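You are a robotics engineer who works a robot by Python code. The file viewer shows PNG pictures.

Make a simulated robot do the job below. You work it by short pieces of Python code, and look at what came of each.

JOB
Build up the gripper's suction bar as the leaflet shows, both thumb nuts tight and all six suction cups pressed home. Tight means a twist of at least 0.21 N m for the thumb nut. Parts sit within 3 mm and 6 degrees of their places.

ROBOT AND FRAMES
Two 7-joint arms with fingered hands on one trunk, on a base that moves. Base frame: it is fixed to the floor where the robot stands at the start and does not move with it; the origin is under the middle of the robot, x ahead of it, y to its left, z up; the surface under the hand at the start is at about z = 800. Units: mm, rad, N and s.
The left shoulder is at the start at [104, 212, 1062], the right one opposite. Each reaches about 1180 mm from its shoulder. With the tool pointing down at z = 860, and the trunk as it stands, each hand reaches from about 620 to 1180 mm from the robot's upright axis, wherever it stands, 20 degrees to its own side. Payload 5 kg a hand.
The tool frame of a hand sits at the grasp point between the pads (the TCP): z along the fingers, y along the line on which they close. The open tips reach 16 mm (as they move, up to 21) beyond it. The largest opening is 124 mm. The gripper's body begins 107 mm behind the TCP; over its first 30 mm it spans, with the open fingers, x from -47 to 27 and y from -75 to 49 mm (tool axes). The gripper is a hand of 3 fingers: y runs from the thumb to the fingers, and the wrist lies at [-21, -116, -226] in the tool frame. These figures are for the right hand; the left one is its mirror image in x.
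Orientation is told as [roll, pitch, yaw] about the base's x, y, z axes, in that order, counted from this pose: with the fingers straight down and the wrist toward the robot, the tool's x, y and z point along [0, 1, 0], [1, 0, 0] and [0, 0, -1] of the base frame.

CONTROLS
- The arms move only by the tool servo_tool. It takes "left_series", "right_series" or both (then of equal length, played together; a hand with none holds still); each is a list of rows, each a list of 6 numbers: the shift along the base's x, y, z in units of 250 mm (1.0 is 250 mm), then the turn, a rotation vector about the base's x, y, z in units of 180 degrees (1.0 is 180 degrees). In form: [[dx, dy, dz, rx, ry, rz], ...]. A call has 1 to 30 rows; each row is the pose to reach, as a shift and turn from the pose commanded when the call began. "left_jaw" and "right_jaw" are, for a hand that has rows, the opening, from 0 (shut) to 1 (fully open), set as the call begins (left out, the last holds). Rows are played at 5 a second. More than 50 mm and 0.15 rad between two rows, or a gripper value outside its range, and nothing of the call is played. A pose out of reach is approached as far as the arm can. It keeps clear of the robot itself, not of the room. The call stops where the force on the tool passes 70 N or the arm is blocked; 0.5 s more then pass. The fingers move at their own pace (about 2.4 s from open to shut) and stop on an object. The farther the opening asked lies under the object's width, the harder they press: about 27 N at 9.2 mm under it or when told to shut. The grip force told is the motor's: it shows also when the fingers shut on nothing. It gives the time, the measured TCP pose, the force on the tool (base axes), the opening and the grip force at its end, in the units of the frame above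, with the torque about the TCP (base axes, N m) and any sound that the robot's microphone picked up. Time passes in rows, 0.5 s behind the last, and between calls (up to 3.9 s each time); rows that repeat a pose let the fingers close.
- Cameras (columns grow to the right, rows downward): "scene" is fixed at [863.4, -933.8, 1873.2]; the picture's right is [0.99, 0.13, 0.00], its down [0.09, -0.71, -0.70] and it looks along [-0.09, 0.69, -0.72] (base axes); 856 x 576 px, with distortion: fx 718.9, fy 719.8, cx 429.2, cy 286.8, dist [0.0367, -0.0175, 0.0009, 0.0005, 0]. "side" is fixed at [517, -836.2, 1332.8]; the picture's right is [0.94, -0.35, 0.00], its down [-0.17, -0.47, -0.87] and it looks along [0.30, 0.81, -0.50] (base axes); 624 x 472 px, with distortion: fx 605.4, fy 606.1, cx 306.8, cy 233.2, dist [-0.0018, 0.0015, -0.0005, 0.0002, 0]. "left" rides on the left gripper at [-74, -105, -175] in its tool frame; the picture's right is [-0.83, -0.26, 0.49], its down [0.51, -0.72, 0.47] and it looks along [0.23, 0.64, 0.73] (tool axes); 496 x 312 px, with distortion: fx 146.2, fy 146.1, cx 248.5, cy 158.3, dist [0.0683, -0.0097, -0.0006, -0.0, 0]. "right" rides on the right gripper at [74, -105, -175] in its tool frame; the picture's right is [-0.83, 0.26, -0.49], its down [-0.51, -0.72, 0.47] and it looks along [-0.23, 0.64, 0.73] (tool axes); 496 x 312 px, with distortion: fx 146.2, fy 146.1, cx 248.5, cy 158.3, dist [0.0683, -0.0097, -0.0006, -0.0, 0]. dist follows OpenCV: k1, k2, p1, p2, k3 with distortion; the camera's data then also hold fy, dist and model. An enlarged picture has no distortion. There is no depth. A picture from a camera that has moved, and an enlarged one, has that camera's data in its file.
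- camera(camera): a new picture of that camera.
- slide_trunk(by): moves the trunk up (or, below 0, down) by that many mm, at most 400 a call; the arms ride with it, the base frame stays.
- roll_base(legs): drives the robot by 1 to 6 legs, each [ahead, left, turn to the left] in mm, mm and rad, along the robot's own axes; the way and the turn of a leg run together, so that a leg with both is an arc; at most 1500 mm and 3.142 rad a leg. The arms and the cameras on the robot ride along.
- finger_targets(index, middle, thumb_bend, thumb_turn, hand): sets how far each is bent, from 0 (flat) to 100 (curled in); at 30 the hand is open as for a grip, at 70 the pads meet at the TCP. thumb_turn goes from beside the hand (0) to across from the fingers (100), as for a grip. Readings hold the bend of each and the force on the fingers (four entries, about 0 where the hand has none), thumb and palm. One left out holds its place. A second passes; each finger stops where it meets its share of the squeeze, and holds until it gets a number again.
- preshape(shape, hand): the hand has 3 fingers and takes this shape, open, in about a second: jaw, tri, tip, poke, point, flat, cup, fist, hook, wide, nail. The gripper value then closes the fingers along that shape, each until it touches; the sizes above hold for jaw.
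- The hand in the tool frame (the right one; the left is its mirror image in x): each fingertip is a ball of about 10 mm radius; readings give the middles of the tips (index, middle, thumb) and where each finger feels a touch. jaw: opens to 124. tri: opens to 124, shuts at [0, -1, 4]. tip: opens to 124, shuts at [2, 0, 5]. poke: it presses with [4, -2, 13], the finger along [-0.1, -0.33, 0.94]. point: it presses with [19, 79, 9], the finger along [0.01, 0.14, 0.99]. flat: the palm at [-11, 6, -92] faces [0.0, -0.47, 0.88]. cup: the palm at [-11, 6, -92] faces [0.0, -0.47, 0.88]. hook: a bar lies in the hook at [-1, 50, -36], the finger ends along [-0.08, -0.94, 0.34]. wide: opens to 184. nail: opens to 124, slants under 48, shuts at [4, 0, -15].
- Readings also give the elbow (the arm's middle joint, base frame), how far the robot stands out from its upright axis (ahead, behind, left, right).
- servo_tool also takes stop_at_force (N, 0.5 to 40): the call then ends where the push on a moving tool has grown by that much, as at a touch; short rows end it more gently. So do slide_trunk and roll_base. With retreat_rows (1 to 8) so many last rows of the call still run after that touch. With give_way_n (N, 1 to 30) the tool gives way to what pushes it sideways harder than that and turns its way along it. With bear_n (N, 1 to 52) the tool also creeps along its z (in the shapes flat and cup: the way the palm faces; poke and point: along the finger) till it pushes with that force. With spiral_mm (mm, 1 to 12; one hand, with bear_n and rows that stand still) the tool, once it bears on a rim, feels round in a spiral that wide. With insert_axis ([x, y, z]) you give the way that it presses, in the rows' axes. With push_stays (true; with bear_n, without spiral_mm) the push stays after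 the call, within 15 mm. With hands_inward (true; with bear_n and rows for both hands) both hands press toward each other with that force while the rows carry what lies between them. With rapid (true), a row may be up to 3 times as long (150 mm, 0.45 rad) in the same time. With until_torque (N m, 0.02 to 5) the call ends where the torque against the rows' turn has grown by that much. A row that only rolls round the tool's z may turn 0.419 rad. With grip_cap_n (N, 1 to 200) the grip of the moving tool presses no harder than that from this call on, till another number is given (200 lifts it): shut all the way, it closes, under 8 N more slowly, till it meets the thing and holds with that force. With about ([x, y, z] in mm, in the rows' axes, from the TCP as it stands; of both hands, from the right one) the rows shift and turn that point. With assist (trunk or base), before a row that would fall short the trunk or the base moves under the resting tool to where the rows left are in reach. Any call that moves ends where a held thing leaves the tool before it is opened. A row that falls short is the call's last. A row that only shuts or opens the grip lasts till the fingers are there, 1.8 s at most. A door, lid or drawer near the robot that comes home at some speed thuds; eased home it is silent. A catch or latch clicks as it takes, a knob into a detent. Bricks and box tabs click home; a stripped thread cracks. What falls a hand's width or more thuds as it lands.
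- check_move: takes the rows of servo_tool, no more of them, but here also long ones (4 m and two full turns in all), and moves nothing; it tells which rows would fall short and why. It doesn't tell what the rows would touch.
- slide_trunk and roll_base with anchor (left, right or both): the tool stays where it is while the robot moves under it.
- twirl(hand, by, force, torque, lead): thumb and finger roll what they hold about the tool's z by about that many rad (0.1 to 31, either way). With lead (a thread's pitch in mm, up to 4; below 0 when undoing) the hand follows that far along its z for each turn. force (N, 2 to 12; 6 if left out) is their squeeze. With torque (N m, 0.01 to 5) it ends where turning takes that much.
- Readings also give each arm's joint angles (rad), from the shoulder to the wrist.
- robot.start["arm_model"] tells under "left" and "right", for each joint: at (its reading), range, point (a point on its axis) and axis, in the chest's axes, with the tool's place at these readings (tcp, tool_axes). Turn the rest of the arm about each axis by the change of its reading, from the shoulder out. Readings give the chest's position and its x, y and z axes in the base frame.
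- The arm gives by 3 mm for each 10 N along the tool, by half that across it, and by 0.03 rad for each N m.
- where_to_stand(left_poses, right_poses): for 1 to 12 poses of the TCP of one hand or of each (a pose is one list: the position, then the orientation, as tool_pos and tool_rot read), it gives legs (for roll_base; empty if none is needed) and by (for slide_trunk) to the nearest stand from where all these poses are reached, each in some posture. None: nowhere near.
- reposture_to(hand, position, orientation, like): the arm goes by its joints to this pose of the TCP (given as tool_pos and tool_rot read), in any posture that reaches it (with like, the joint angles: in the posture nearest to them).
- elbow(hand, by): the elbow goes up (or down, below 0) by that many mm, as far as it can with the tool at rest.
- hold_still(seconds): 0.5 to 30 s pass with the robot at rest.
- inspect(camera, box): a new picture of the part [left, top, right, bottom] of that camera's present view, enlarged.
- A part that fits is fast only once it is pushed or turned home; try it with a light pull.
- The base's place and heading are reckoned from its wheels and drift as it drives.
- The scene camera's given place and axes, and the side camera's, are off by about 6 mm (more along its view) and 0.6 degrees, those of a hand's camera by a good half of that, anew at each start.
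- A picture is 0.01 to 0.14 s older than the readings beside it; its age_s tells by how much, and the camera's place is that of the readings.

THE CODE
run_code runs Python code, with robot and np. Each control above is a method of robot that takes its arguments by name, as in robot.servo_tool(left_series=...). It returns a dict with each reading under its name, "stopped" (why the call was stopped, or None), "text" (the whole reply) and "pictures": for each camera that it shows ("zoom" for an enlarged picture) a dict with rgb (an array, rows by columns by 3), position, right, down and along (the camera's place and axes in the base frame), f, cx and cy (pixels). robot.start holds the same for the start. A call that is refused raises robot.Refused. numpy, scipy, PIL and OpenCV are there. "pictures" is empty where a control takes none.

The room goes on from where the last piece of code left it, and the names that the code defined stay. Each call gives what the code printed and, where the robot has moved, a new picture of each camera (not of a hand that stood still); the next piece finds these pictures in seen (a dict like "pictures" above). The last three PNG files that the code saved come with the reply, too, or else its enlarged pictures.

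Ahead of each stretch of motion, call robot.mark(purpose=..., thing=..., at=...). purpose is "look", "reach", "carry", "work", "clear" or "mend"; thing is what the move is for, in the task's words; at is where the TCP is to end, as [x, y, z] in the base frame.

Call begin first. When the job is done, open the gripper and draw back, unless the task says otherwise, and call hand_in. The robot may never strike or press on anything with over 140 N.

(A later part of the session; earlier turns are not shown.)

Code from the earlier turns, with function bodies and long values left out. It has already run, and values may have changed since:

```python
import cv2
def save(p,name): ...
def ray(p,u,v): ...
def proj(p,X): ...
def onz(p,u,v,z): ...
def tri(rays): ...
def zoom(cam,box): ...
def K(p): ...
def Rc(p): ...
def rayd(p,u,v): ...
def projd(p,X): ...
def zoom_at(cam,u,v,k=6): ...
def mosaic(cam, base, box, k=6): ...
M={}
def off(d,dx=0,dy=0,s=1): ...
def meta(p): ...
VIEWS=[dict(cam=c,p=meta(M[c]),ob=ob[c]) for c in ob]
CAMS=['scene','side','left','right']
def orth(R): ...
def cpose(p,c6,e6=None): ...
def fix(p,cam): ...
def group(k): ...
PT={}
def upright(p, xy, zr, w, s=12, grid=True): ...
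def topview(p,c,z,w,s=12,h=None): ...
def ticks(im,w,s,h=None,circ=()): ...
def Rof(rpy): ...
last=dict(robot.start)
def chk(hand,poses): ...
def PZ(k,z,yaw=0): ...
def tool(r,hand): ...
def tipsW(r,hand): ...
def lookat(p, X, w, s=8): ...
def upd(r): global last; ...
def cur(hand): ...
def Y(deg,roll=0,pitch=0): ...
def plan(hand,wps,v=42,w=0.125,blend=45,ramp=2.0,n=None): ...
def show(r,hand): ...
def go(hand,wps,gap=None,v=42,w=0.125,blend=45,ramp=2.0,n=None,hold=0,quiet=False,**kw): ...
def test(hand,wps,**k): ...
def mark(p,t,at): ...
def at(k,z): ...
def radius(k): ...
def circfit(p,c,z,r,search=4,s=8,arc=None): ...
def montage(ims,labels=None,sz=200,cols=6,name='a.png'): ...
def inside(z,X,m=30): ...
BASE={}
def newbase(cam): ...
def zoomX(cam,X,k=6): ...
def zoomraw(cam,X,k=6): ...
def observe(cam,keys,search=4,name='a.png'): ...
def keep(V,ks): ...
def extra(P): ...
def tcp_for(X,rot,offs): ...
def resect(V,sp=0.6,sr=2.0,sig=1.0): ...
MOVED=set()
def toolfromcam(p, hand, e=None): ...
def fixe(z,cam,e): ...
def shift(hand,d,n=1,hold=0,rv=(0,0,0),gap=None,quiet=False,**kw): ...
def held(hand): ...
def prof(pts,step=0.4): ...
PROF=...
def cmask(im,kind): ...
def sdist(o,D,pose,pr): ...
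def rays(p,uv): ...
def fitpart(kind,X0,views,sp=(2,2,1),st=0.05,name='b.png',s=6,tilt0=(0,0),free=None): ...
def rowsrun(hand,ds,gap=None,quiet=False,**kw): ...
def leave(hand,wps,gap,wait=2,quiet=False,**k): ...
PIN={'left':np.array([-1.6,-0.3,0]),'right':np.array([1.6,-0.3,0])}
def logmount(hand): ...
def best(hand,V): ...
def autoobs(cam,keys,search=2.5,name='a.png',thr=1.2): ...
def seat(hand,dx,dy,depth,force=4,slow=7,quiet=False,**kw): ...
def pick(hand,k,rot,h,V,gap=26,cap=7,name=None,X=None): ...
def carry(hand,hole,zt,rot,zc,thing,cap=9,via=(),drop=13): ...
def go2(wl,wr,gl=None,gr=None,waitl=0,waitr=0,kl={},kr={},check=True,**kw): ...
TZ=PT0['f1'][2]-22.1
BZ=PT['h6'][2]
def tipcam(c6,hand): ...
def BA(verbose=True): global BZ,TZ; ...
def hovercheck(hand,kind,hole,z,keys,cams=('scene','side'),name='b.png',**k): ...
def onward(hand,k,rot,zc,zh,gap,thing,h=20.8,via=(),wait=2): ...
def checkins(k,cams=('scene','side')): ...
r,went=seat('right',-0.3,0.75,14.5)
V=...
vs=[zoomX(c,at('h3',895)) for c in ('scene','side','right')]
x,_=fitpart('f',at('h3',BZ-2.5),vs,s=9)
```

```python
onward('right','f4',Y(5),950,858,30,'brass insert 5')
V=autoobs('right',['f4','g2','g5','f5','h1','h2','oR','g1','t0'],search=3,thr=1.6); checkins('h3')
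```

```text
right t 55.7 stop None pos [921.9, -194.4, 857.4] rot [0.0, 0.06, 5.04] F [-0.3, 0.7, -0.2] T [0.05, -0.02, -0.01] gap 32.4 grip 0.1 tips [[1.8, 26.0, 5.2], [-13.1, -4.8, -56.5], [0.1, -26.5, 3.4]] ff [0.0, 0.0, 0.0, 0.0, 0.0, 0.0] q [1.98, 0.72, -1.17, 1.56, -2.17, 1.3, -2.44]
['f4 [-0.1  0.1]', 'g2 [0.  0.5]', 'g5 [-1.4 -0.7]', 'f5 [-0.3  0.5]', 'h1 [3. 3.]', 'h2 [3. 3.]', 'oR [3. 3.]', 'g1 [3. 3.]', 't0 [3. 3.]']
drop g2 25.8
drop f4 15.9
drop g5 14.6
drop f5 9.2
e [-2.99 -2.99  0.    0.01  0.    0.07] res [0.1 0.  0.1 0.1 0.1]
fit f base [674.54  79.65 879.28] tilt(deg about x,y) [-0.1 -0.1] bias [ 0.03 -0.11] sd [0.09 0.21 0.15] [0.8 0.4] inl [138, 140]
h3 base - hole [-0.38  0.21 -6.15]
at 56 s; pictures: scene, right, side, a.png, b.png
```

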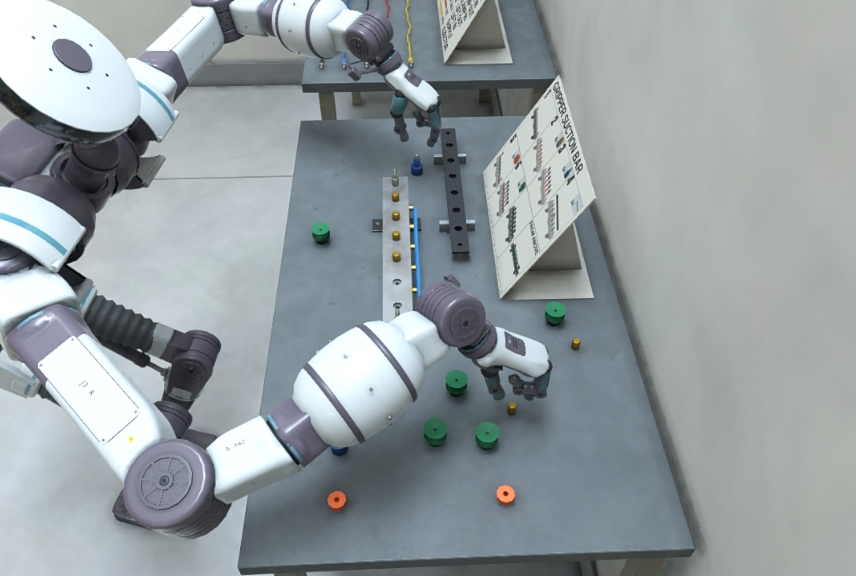

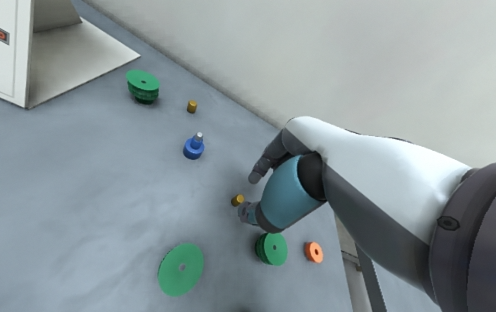

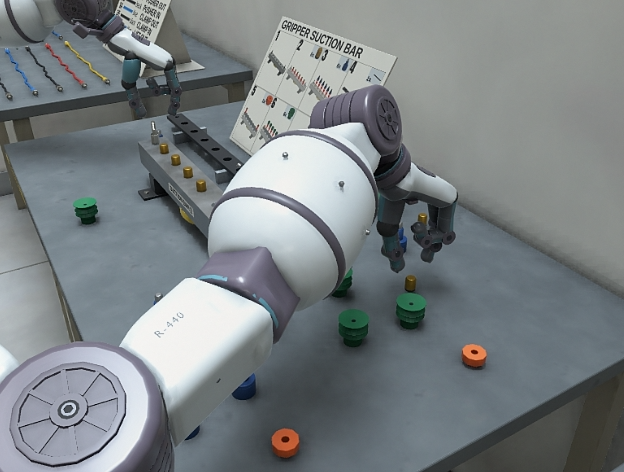

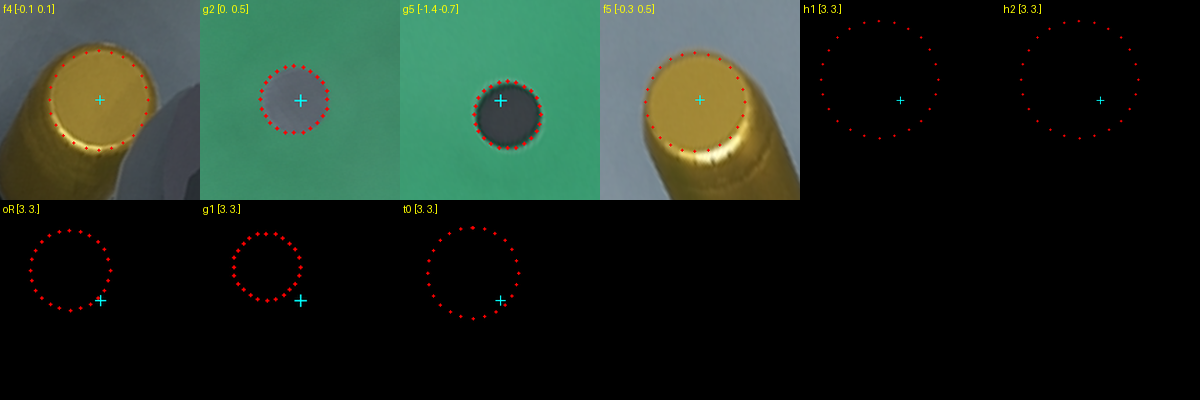

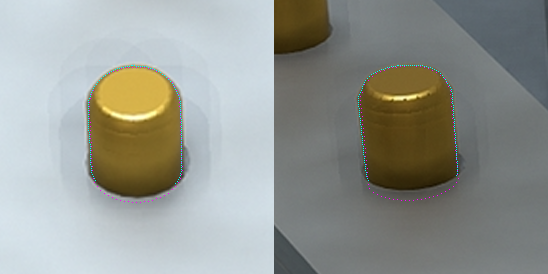

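```python
HM=np.array([(243,182),(288,112),(350,114),(496,155),(496,312),(425,312),(335,210),(280,240),(236,226),(240,205),(262,200)],np.float32)
FILLED={'h6','h5','h4','h3'}
def visible(cam,k):
    b=fix(BASE[cam],cam); X=PT[k]
    c=(X-b['position'])@Rc(b).T
    if c[2]<30 or abs(c[0]/c[2])>1.5 or abs(c[1]/c[2])>1.0: return False
    q=projd(b,X); m=radius(k)*146/c[2]+8
    if not(m<q[0]<496-m and m<q[1]<312-m): return False
    u=q[0] if cam=='right' else 496-q[0]
    return cv2.pointPolygonTest(HM,(float(u),float(q[1])),True)<-radius(k)*146/c[2]
def autoobs(cam,keys=None,search=3,name='a.png',thr=1.6,must=(),n=7):
    b=newbase(cam)
    if keys is None:
        keys=[k for k in PT if (k[0] in 'hgfsnot') and k not in MOVED and k not in FILLED and k not in must]
        keys=sorted([k for k in keys if visible(cam,k)],key=lambda k:np.linalg.norm(PT[k]-b['position']))[:n]
    else: keys=[k for k in keys if visible(cam,k)]
    V=observe(cam,list(must)+keys,search,name)
    while True:
        e,rr=resect(V); nn=np.linalg.norm(rr,axis=1); j=nn.argmax()
        if nn[j]<thr or len(nn)<=2: break
        k=list(V['ob'])[j]; print('drop',k,round(nn[j],1)); V['ob'].pop(k)
    V['e']=e; logmount(cam); print('e',e.round(2),'res',nn.round(1)); return V
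V=autoobs('right',must=['f4'],thr=4); VIEWS.append(V); BA()
```

```text
['f4 [-0.1  0.1]', 'g2 [0.  0.5]', 'g4 [0.  0.8]', 'g5 [-1.4 -0.7]', 'f5 [-0.2  0.3]', 'n2 [0.3 0.4]']
e [-0.01 -0.51  0.56 -0.    0.65 -1.25] res [1.3 0.9 0.7 2.1 1.2 0.6]
{'scene': [0.7, -4.8, -5.5, 8.1, -3.9, 0.3], 'side': [0.4, -2.6, 5.6, 5.2, -3.4, -9.8], 'left': [2.5, 1.9, -7.1, 0.1, 5.4, 1.7], 'right': [-3.5, -4.4, 3.9, -2.6, 1.3, 1.8]}
TZ 800.29 h3 [675.    79.49 885.47] [array([ 0.4, -0.1]), array([0.12, 0.31])]
at 56 s; pictures: a.png
```

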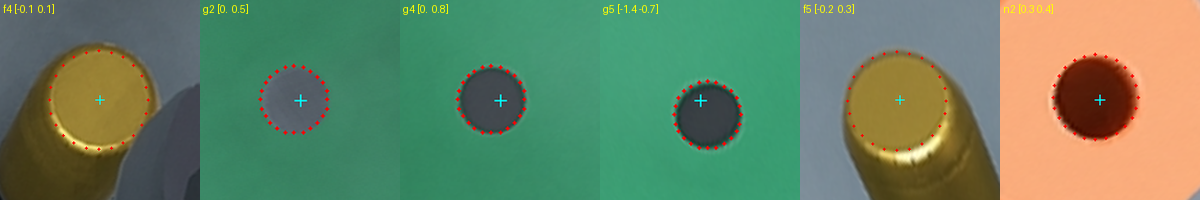

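```python
def held(hand):
    t=[x for x in last[hand+'_touch'] if x is not None]; return 0.35*np.mean(t,0)+0.65*PIN[hand]
r=pick('right','f4',Y(5),21.3,V); assert 6<last['right_finger_gap']<16
carry('right','h2',BZ+21.3+8,Y(12),960,'brass insert 5')
V,x,d=hovercheck('right','f','h2',BZ+8,None)
```

```text
tool by cam [ 921.85 -195.38  857.75] read [ 921.9 -194.4  857.4]
d [  1.16  -0.08 -36.05]
right t 58.7 stop None pos [924.7, -193.6, 821.4] rot [0.0, 0.06, 5.04] F [-1.0, 0.7, -0.4] T [-0.02, 0.01, 0.02] gap 10.3 grip 7.1 tips [[2.3, 11.7, 6.6], [-13.5, -4.5, -69.1], [0.2, -18.6, 3.0]] ff [6.1, 0.0, 0.1, 0.1, 6.1, 0.1] q [1.94, 0.72, -1.18, 1.55, -2.2, 1.26, -2.43]
[[0.9, 5.3, 4.6], None, [-1.5, -10.6, 3.0]]
right t 62.5 stop None pos [688.1, 17.6, 914.4] rot [-0.17, -0.06, 11.63] F [0.8, 1.0, 0.1] T [-0.01, -0.03, 0.0] gap 10.5 grip 9.6 tips [[4.0, 12.0, 5.3], [-12.4, -1.8, -70.9], [-0.8, -18.0, 2.5]] ff [8.9, 0.1, 0.1, 0.0, 8.8, 0.0] q [2.04, 0.57, -1.19, 2.12, -2.18, 1.68, -1.96]
[687.1  17.7 914.8] [[1.5, 6.2, 4.9], None, [-0.7, -10.0, 3.3]]
['h2 [-0.4 -1.2]', 'sR [ 0.1 -2.2]', 'oR [-0.6 -1.7]', 'oL [-0.9 -0.3]', 't0 [-0.2 -0.7]', 't1 [-0.1 -0.6]', 'g1 [-0.5 -2.3]']
e [ 0.72  0.71 -1.13 -1.34  0.11 -0.52] res [0.2 0.2 0.4 0.5 0.2 0.4 0.1]
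fit f base [684.89  17.41 894.41] tilt(deg about x,y) [-0.2  1.5] bias [0.13 0.06 0.11] sd [0.1  0.17 0.06] [0.7 0.5] inl [151, 148, 102]
base - hole [-0.55 -0.9   8.94]
tool by cam [687.12  17.43 915.23] read [688.1  17.6 914.4]
at 62 s; pictures: scene, right, side, a.png, b.png
```

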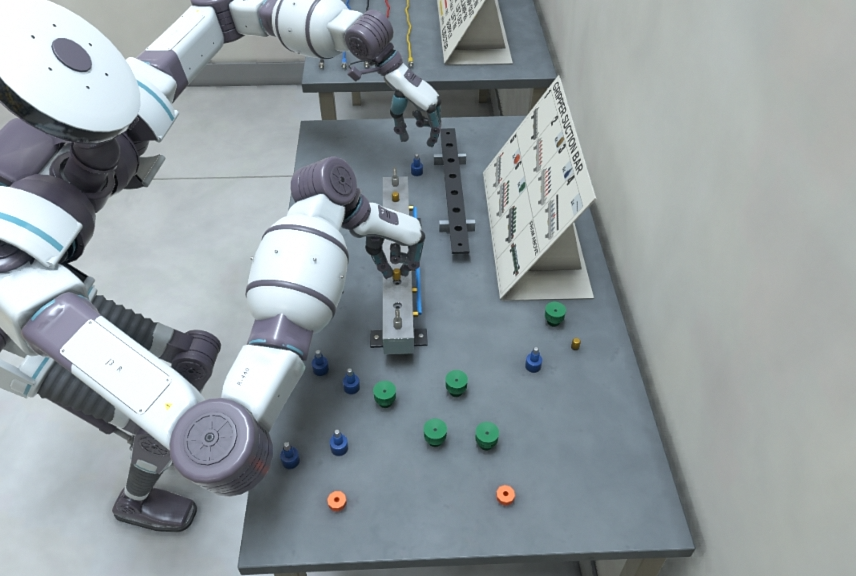

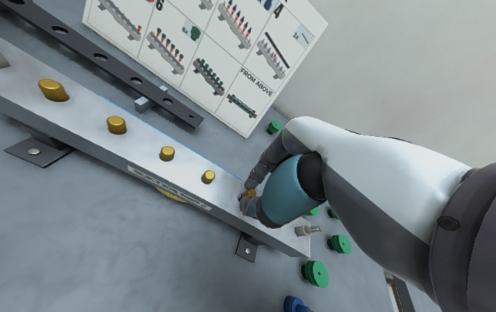

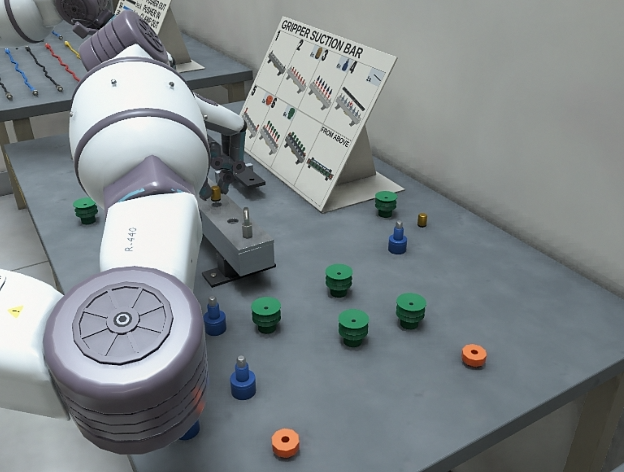

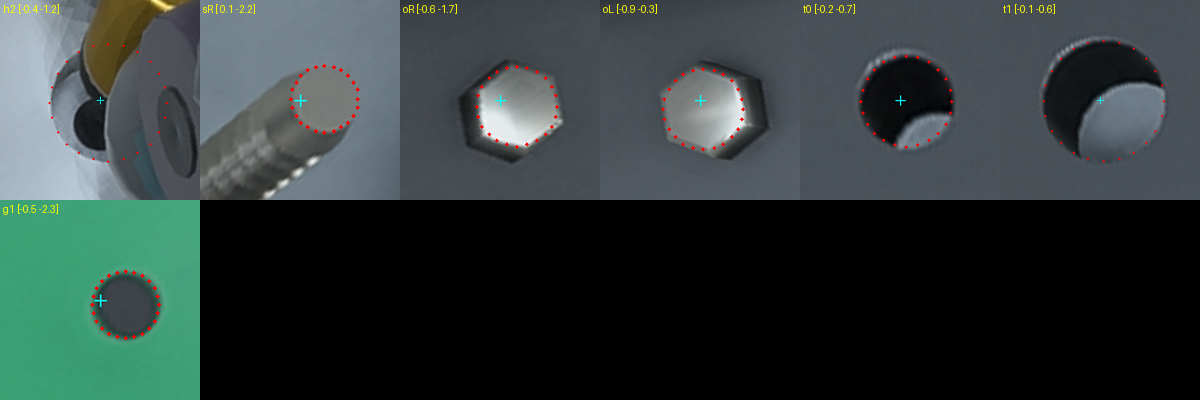

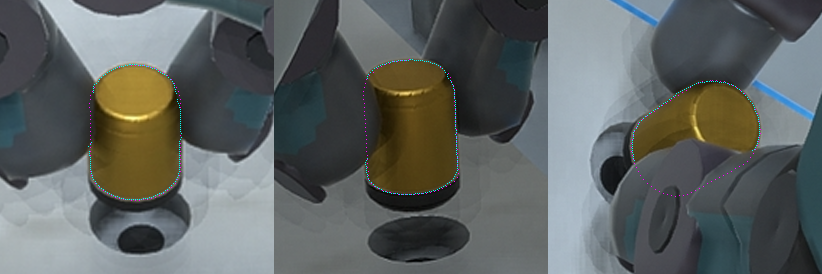

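```python
V['ob'].pop('h2'); VIEWS.append(V)
F={c:fix(M[c],c) for c in CAMS}; F['left']=fixe(M['left'],'left',VIEWS[3]['e']); F['right']=fixe(M['right'],'right',VIEWS[2]['e'])
print('top right',tri([ray(F['scene'],2012,532),ray(F['left'],449,180)]))
print('bottom right',tri([ray(F['scene'],1440,1135),ray(F['left'],700,575),ray(F['side'],1270,612)]))
print('bottom left',tri([ray(F['scene'],1338,378),ray(F['side'],717,175)]))
print('table far corner',onz(F['right'],1491,425,800), onz(F['right'],705,8,800))
r,went=seat('right',0.55,0.9,14.6)
```

```text
top right (array([1036.33833753,   95.69108062, 1064.78033508]), [0.1370830564278464, 0.1370830564280794])
bottom right (array([887.39077524,  73.48665909, 804.1860631 ]), [0.49478451132201307, 0.49247126832558485, 0.9246578707678104])
bottom left (array([822.21267888, 489.91084822, 803.14285996]), [0.5017261823941183, 0.5017261823938862])
table far corner [1210.31396852 -404.97689799  800.        ] [1106.75624187  210.27206341  800.        ]
right t 63.9 stop None pos [687.7, 17.7, 901.4] rot [-0.11, -0.17, 11.63] F [0.0, -0.5, 3.8] T [0.0, -0.07, 0.04] gap 9.6 grip 8.4 tips [[2.8, 12.4, 6.2], [-12.4, -1.8, -70.9], [1.1, -18.6, 2.3]] ff [12.6, 0.1, 0.0, 0.0, 8.4, 0.1] q [2.02, 0.58, -1.21, 2.12, -2.21, 1.66, -1.96]
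went 13.0 of 14.6 [[2.8, 8.8, 9.3], None, [-0.7, -9.7, 3.1]]
at 64 s; pictures: scene, right, side
```

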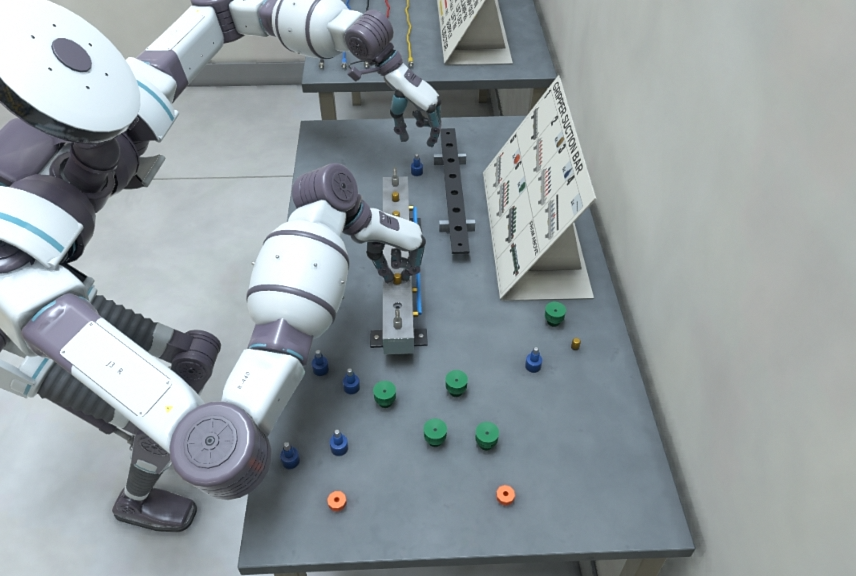

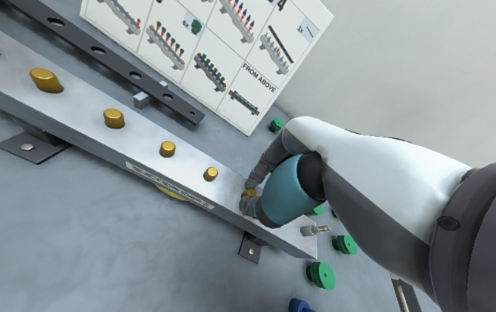

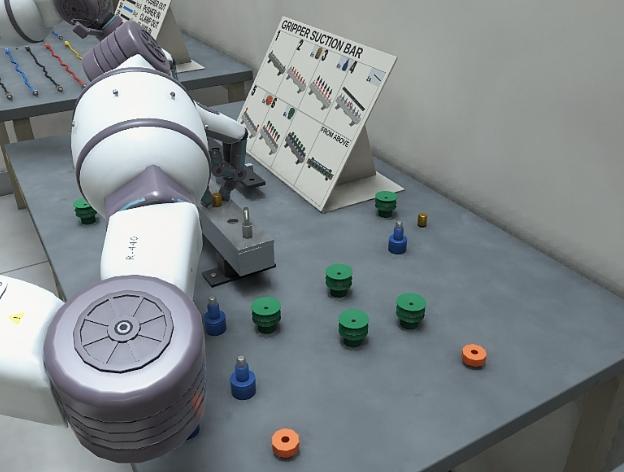

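```python
FILLED.add('h2')
onward('right','f5',Y(15),950,858,30,'brass insert 6')
V=autoobs('right',must=['f5'],thr=3); checkins('h2')
```

```text
right t 69.1 stop None pos [1037.5, -32.8, 858.6] rot [0.06, 0.23, 15.07] F [0.6, 0.3, -0.9] T [-0.02, 0.03, 0.01] gap 32.7 grip 0.1 tips [[1.7, 24.5, 4.6], [-12.8, -4.7, -56.9], [-0.5, -25.2, 4.3]] ff [0.1, 0.0, 0.0, 0.1, 0.1, 0.1] q [2.07, 0.3, -1.2, 1.02, -2.12, 1.17, -2.72]
['f5 [ 1.4 -0.2]', 'g5 [ 1.2 -0.1]']
e [-0.73  0.08 -0.25  1.21  1.22 -0.22] res [0.3 0.2]
fit f base [685.67  18.35 879.41] tilt(deg about x,y) [0.5 0.2] bias [0.03 0.  ] sd [0.14 0.29 0.44] [1.1 0.6] inl [125, 0]
h2 base - hole [ 0.22  0.04 -6.06]
at 69 s; pictures: scene, right, side, a.png, b.png
```

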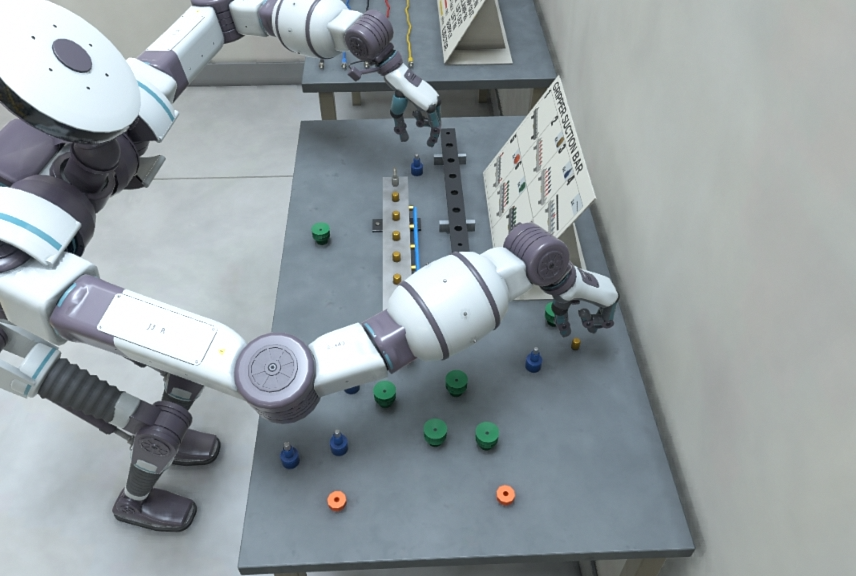

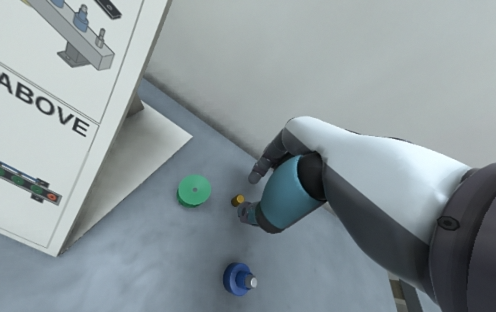

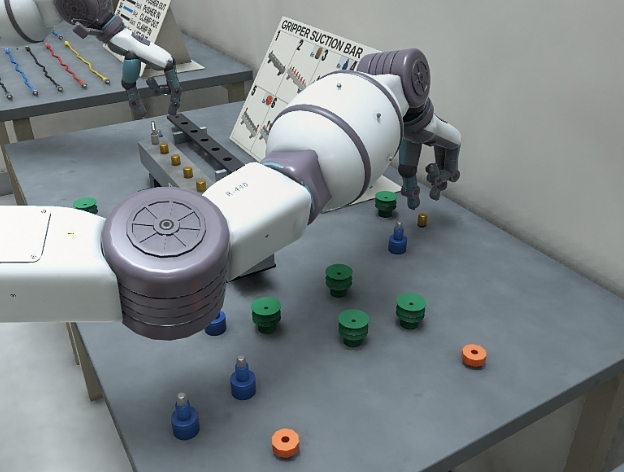

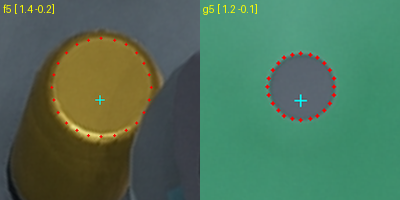

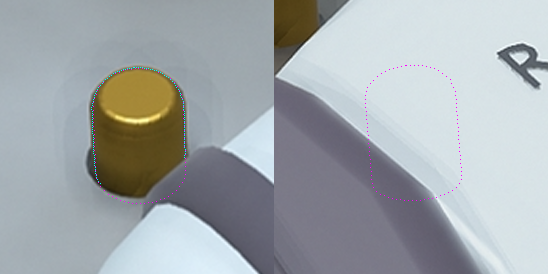

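```python
def armclear(hand,pts,dz=0):
    p,R=tool(last,hand); w=p+R@np.array([-21 if hand=='right' else 21,-116,-226.])+[0,0,dz]; e=np.array(last[hand+'_elbow'])+[0,0,dz]
    out=[]
    for X in pts:
        t=np.clip((X-e)@(w-e)/((w-e)@(w-e)),0,1); out.append((round(float(t),2),round(float(np.linalg.norm(X-e-t*(w-e))),0)))
    print('elbow',e,'wrist',w.round(0),out)
armclear('right',[PT['sR'],at('h1',902),at('h2',902),PT['b1'],PT['b2']],dz=-37)
print(last['chest position'])
```

```text
elbow [ 568.  -324.   968.9] wrist [ 932.  -83. 1048.] [(0.52, 141.0), (0.55, 199.0), (0.61, 250.0), (0.17, 200.0), (0.25, 162.0)]
[87.3, 0.5, 1076.6]
at 69 s; pictures: none, as the robot has not moved
```

```python
r=pick('right','f5',Y(15),21.3,V); assert 6<last['right_finger_gap']<16
carry('right','h1',BZ+21.3+8,Y(12),970,'brass insert 6')
V,x,d=hovercheck('right','f','h1',BZ+8,['oR','oL','t0','t1','g1','g2','sL','t2','g5'])
```

```text
tool by cam [1036.81  -32.83  857.94] read [1037.5  -32.8  858.6]
d [  0.64  -0.24 -36.54]
right t 72.4 stop None pos [1038.3, -32.1, 819.3] rot [-0.06, -0.29, 15.07] F [0.0, -0.6, -0.3] T [0.04, 0.04, 0.04] gap 10.1 grip 6.9 tips [[3.0, 16.1, 5.4], [-12.4, -3.7, -67.7], [0.5, -15.1, 2.9]] ff [7.0, 0.0, 0.0, 0.1, 6.9, 0.1] q [2.03, 0.31, -1.22, 1.02, -2.14, 1.12, -2.7]
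[[1.0, 9.3, 5.1], None, [0.6, -7.2, 3.7]]
right t 76.2 stop None pos [696.6, -45.0, 916.5] rot [0.23, 0.11, 12.2] F [0.1, -0.5, 0.5] T [0.02, -0.02, 0.02] gap 10.0 grip 8.6 tips [[2.6, 16.2, 5.5], [-12.4, -2.8, -71.9], [0.5, -15.1, 2.9]] ff [8.4, 0.0, 0.0, 0.0, 8.5, 0.1] q [2.02, 0.71, -1.16, 2.14, -2.14, 1.61, -2.06]
[696.3 -44.1 914.8] [[2.6, 8.3, 5.0], None, [0.6, -6.9, 4.4]]
['oR [ 0.4 -0.2]', 't0 [ 1. -0.]', 't1 [ 1.1 -0. ]', 'g1 [ 0.3 -0.3]', 't2 [ 1.  -0.1]', 'g5 [ 1.7 -0.1]']
e [-0.19  0.   -0.02  0.33  1.46  0.9 ] res [0.2 0.2 0.3 0.2 0.3 0.7]
fit f base [696.46 -42.06 897.  ] tilt(deg about x,y) [-1.2  2.8] bias [0.19 0.01 0.07] sd [0.12 0.17 0.06] [0.7 0.5] inl [148, 122, 110]
base - hole [ 0.6   0.81 11.53]
tool by cam [695.97 -44.17 917.01] read [696.6 -45.  916.5]
at 76 s; pictures: scene, right, side, a.png, b.png
```

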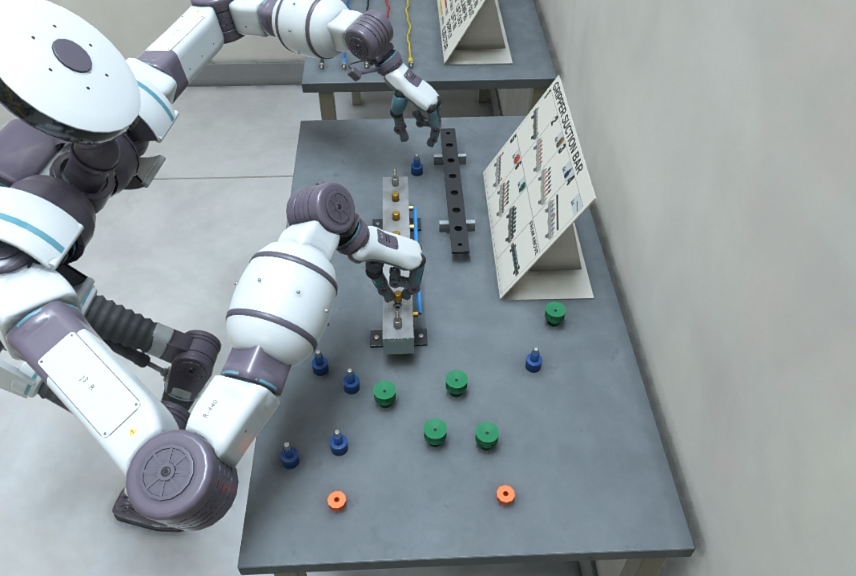

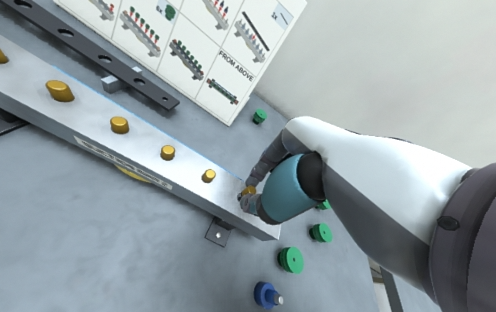

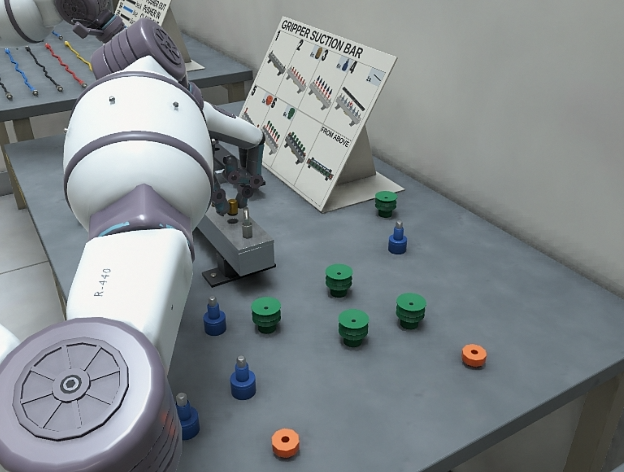

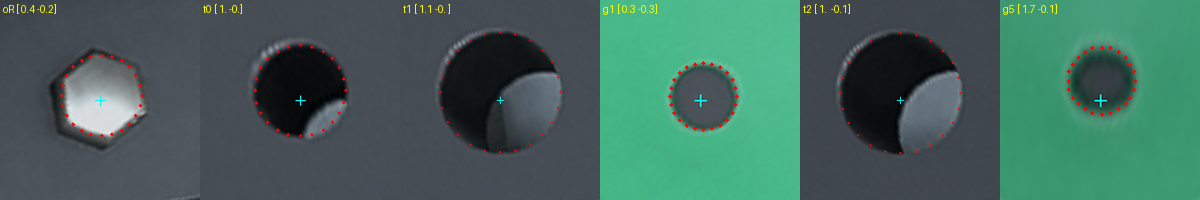

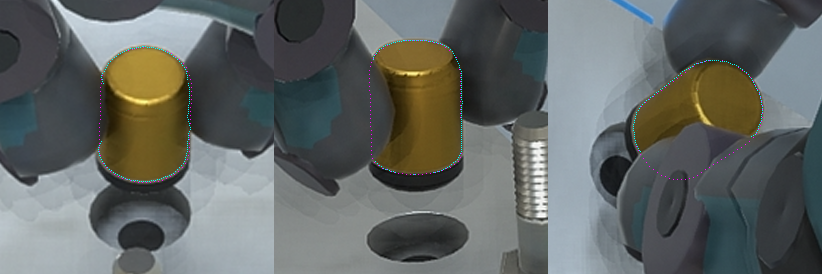

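```python
VIEWS.append(V)
r,went=seat('right',-0.55,-0.8,16.2)
if went>13:
    FILLED.add('h1')
    onward('right','b1',Y(45),965,890,44,'blue holder 2',h=19)
    V=autoobs('right',thr=2); checkins('h1')
```

```text
right t 78.2 stop stopped in row 7 (right hand): the force on the tool changed by as much as was asked; the commanded pose now lies on the row's line, as far along as the tool got pos [695.9, -44.9, 901.4] rot [0.23, 0.11, 12.2] F [-0.4, -0.3, -0.3] T [0.0, 0.03, -0.02] gap 10.7 grip 9.1 tips [[2.3, 15.3, 4.9], [-12.4, -2.8, -71.9], [1.2, -15.1, 4.5]] ff [9.4, 0.0, 0.0, 0.0, 9.2, 0.0] q [2.0, 0.72, -1.17, 2.15, -2.16, 1.59, -2.05]
went 15.1 of 16.2 [[2.3, 9.1, 4.6], None, [2.0, -7.5, 3.9]]
right t 82.2 stop None pos [567.5, -146.9, 891.5] rot [-0.17, 0.23, 44.58] F [-1.1, 0.2, 0.1] T [-0.04, 0.02, -0.02] gap 44.9 grip 0.2 tips [[0.3, 32.5, 5.1], [-13.2, -3.7, -57.4], [0.9, -33.1, 3.9]] ff [0.0, 0.1, 0.0, 0.1, 0.0, 0.0] q [1.84, 1.13, -0.99, 2.4, -1.79, 1.26, -2.68]
['oR [-0.3 -0.6]', 'g3 [-0.4 -0.7]', 'g6 [ 0.2 -0.6]', 'oL [ 0.4 -0.9]', 't0 [ 0.1 -1. ]', 't1 [ 0.3 -1.1]', 't2 [ 0.2 -1.4]']
e [ 0.1   0.18  0.05 -1.01  0.49  0.89] res [0.4 0.1 0.3 0.2 0.2 0.3 0.3]
fit f base [695.53 -42.86 879.31] tilt(deg about x,y) [ 0.5 -0.1] bias [ 0.06 -0.1 ] sd [0.09 0.2  0.14] [0.8 0.4] inl [134, 137]
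h1 base - hole [-0.32  0.01 -6.16]
at 82 s; pictures: scene, right, side, a.png, b.png
```

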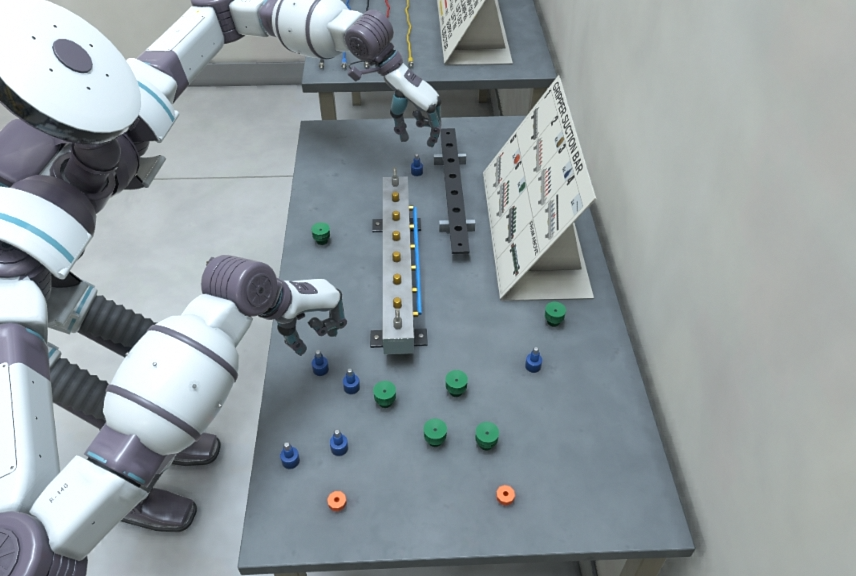

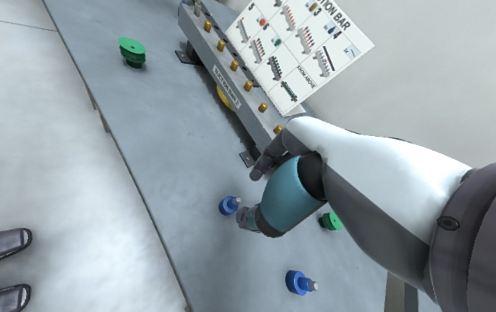

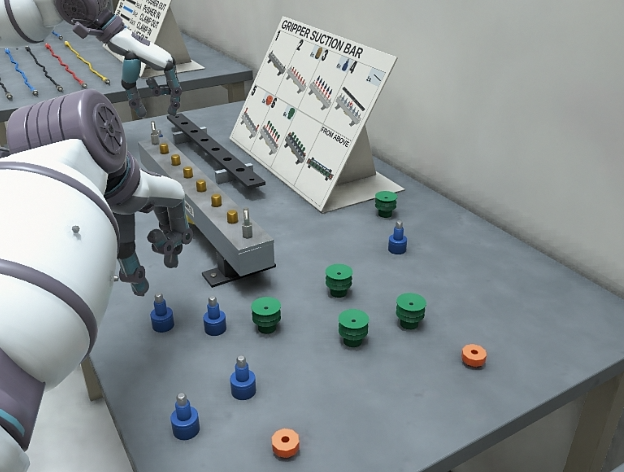

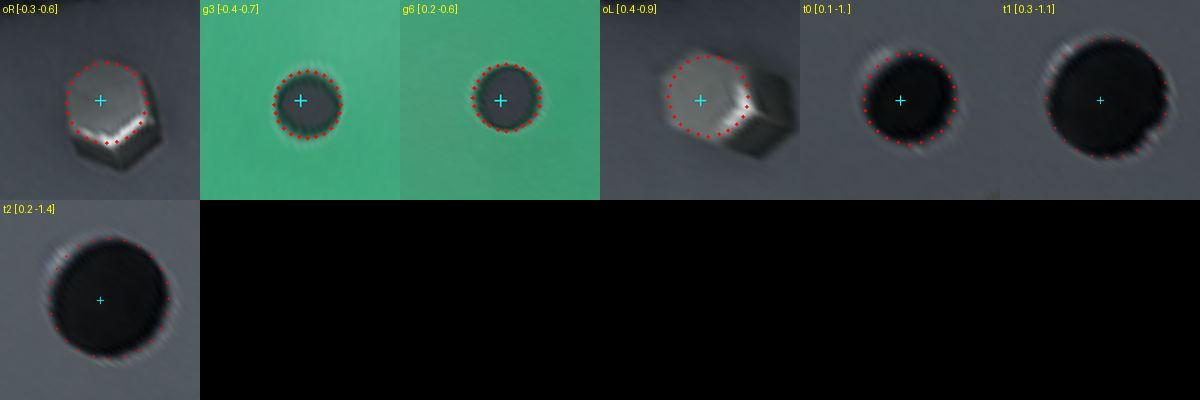

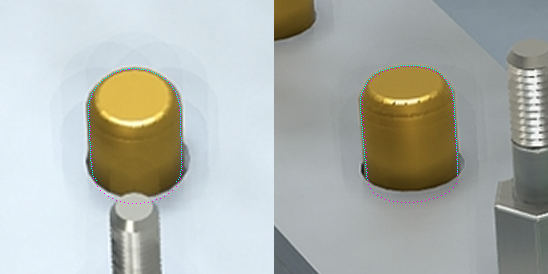

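```python
VIEWS.append(V); VR=V
VL=autoobs('left',['t0','t1','t2','t3','t4','sL','oL']); BA()
VL['e']=resect(VL)[0]
F={c:fix(M[c],c) for c in CAMS}; F['left']=fixe(M['left'],'left',VIEWS[3]['e']); F['right']=fixe(M['right'],'right',VIEWS[2]['e'])
print('block corners',[onz(F['scene'],u+200,v,826.5).round(0) for u,v in [(843,268),(843,282),(1036,264),(875,665),(875,682),(1089,660)]])
PB={}; allim=[]
for k in ['b1','b2','b3','b4','b5','b6']:
    vs=[F['scene']]+([F['side'],F['right']] if k!='b6' else [fixe(zoomraw('left',at(k,825)),'left',VL['e'])])
    x,ims=fitpart('b',at(k,TZ),vs,name=None,st=0.003,sp=(2,2,.2)); PB[k]=x[:3]; print(k,(x[:3]-at(k,TZ)).round(2))
    if k=='b6': allim+=ims
for k in ['g1','g2','g3','g4','g5','g6']:
    vs=[F['scene']]+([F['side'],F['right']] if k!='g6' else [F['left']])
    x,ims=fitpart('g',at(k,TZ),vs,name=None,st=0.003,sp=(2,2,.3)); PB[k]=x[:3]; print(k,(x[:3]-at(k,TZ)).round(2))
montage(allim,sz=300,name='b.png')
```

```text
['t0 [-0.5  1.4]', 't1 [-0.5  1.3]', 't2 [-0.5  1.3]', 't3 [-0.6  1.3]', 't4 [-0.5  1.3]', 'sL [-0.5  1. ]', 'oL [-0.6  1.1]']
e [ 0.53 -0.7  -0.23 -1.57 -0.86 -0.09] res [0.3 0.2 0.2 0.2 0.3 0.1 0.6]
{'scene': [0.7, -4.8, -5.6, 8.2, -3.8, 0.4], 'side': [0.5, -2.6, 5.6, 5.1, -3.4, -9.7], 'left': [2.6, 1.8, -7.2, 0.2, 5.5, 1.7], 'right': [-3.4, -4.3, 4.0, -3.1, 1.7, 2.0]}
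TZ 800.37 h3 [674.96  79.35 885.56] [array([ 0.46, -0.02]), array([0.06, 0.37])]
block corners [array([697., 518., 826.]), array([698., 508., 826.]), array([775., 531., 826.]), array([738., 273., 826.]), array([740., 264., 826.]), array([817., 286., 826.])]
fit b base [ 564.14 -144.63  800.5 ] tilt(deg about x,y) [ 0.1 -0.1] bias [0.25 0.25 0.27] sd [0.05 0.07 0.08] [0.2 0.1] inl [218, 243, 211]
b1 [-0.23  0.45  0.13]
fit b base [ 629.75 -178.09  800.66] tilt(deg about x,y) [ 0.2 -0.1] bias [0.25 0.25 0.16] sd [0.05 0.07 0.08] [0.2 0.1] inl [207, 226, 166]
b2 [-0.24  0.3   0.29]
fit b base [ 634.18 -304.86  800.67] tilt(deg about x,y) [-0.1 -0.1] bias [0.26 0.25 0.14] sd [0.05 0.06 0.07] [0.2 0.1] inl [208, 230, 179]
b3 [-0.16  0.08  0.3 ]
fit b base [ 558.19 -338.92  800.74] tilt(deg about x,y) [ 0.  -0.1] bias [0.28 0.28 0.32] sd [0.05 0.05 0.07] [0.2 0.1] inl [202, 222, 209]
b4 [-0.04 -0.18  0.37]
fit b base [958.24 -86.72 800.5 ] tilt(deg about x,y) [ 0.  -0.2] bias [0.22 0.28 0.32] sd [0.05 0.06 0.06] [0.1 0.1] inl [238, 288, 262]
b5 [0.32 0.45 0.13]
fit b base [660.79 474.56 800.64] tilt(deg about x,y) [ 0.2 -0.3] bias [0.28 0.28] sd [0.05 0.07 0.07] [0.1 0.1] inl [262, 219]
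b6 [0.07 1.54 0.28]
fit g base [ 696.09 -202.06  800.75] tilt(deg about x,y) [-0.   0.1] bias [0.08 0.06 0.06] sd [0.05 0.07 0.06] [0.1 0.1] inl [387, 415, 369]
g1 [-0.12  0.06  0.38]
fit g base [ 820.01 -162.16  800.67] tilt(deg about x,y) [ 0.  -0.2] bias [0.12 0.08 0.09] sd [0.05 0.07 0.05] [0.1 0.1] inl [368, 413, 377]
g2 [0.05 0.17 0.31]
fit g base [ 794.25 -269.33  800.6 ] tilt(deg about x,y) [-0.  -0.1] bias [0.06 0.07 0.09] sd [0.05 0.07 0.05] [0.1 0.1] inl [375, 405, 369]
g3 [-0.01  0.24  0.23]
fit g base [ 881.98 -264.51  800.55] tilt(deg about x,y) [-0.  -0.2] bias [0.07 0.04 0.07] sd [0.05 0.06 0.05] [0.1 0.1] inl [374, 413, 377]
g4 [0.13 0.3  0.18]
fit g base [995.21  29.02 800.74] tilt(deg about x,y) [ 0.  -0.2] bias [ 0.06  0.03 -0.02] sd [0.05 0.08 0.05] [0.1 0.1] inl [384, 422, 301]
g5 [0.03 0.3  0.37]
fit g base [486.59 201.57 800.88] tilt(deg about x,y) [-0.   0.3] bias [0.1  0.09] sd [0.06 0.09 0.07] [0.1 0.1] inl [377, 353]
g6 [-0.22  0.08  0.52]
at 82 s; pictures: a.png, b.png
```

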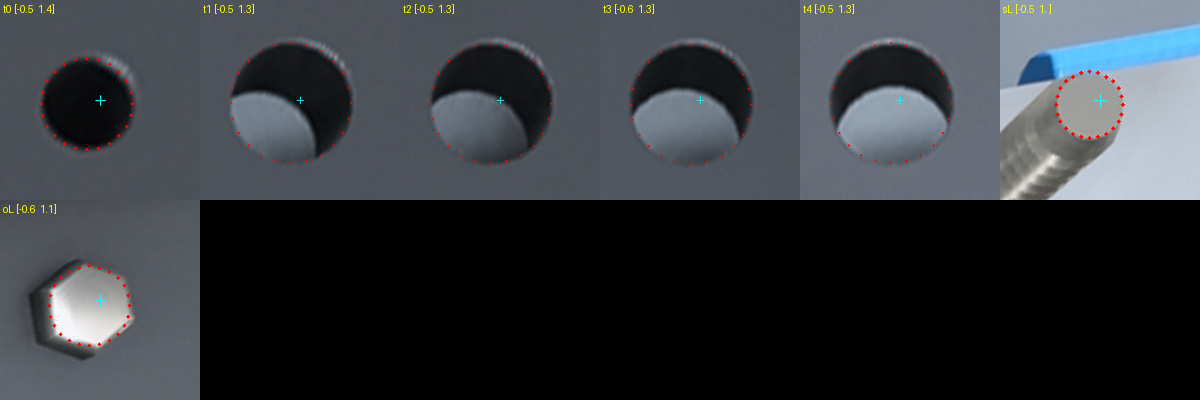

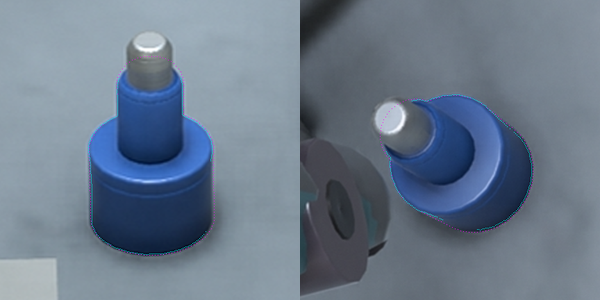

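```python
PIN['left']=np.array([-0.9,-0.7,0]); PIN['right']=np.array([0.9,-0.7,0])
def pick(hand,k,rot,h,V,gap=26,cap=7,X=None,thing=None):
    pe=best(hand,V); X=PT[k] if X is None else X
    tg=tcp_for([X[0],X[1],TZ+h],rot,PIN[hand]); d=tg-pe; print('d',d.round(2))
    if thing: mark('reach',thing,tg)
    p,_=cur(hand); go(hand,[(p+d*[1,1,.3],rot),(p+d,rot)],gap=gap,v=24,blend=8,ramp=1.5,quiet=True)
    r=shift(hand,[0,0,0],hold=2,gap=0,grip_cap_n=cap); print(r.get(hand+'_touch')); MOVED.add(k); return r
r=pick('left','b6',Y(-10),20,VL,gap=42,X=PB['b6'],thing='blue holder 1'); assert 20<last['left_finger_gap']<32
carry('left','h6',BZ+20+23,Y(0),978,'blue holder 1',cap=11,drop=23)
V,x,d=hovercheck('left','b','h6',BZ+23,None)
```

```text
tool by cam [663.44 473.9  898.26] read [663.5 474.9 899.7]
d [ -1.82   1.13 -78.33]
left t 85.5 stop None pos [659.8, 473.8, 820.1] rot [-0.11, -0.06, -10.26] F [-0.6, 0.8, -0.3] T [0.04, -0.01, 0.06] gap 27.4 grip 6.9 tips [[-1.6, 20.9, 5.3], [11.3, -4.0, -67.0], [-0.3, -24.4, 2.9]] ff [6.1, 0.1, 0.0, 0.1, 6.2, 0.0] q [1.63, 1.56, -1.02, 2.05, 1.32, -0.92, 0.39]
[[-1.2, 14.4, 5.5], None, [0.0, -16.2, 2.4]]
left t 88.6 stop None pos [646.2, 265.0, 928.4] rot [0.0, 0.46, 0.0] F [0.7, -0.5, 0.3] T [0.01, -0.02, 0.0] gap 25.7 grip 10.6 tips [[-1.6, 20.9, 5.3], [11.8, -3.5, -70.7], [-0.9, -24.3, 3.6]] ff [9.7, 0.1, 0.0, 0.0, 9.8, 0.0] q [1.87, 1.18, -0.94, 2.3, 1.12, -1.56, 1.01]
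[644.6 263.5 928.6] [[-2.4, 14.1, 4.9], None, [-0.3, -15.7, 3.6]]
['oL [0.3 0.4]', 't1 [-0.1  0.4]', 't0 [-0.1  0.5]', 'oR [0.  1.2]', 't6 [0.3 0. ]', 'g2 [-0.6  1.8]', 't7 [0.5 0.6]']
e [-0.46 -0.18  0.46 -0.57 -0.67  0.83] res [0.1 0.1 0.2 0.3 0.6 0.5 0.3]
fit b base [645.14 265.02 909.52] tilt(deg about x,y) [ 0.6 -0.2] bias [0.56 0.58 0.25] sd [0.06 0.13 0.06] [0.3 0.1] inl [260, 223, 99]
base - hole [ 1.34  2.36 23.96]
tool by cam [646.82 264.56 928.15] read [646.2 265.  928.4]
at 89 s; pictures: scene, left, side, a.png, b.png
```

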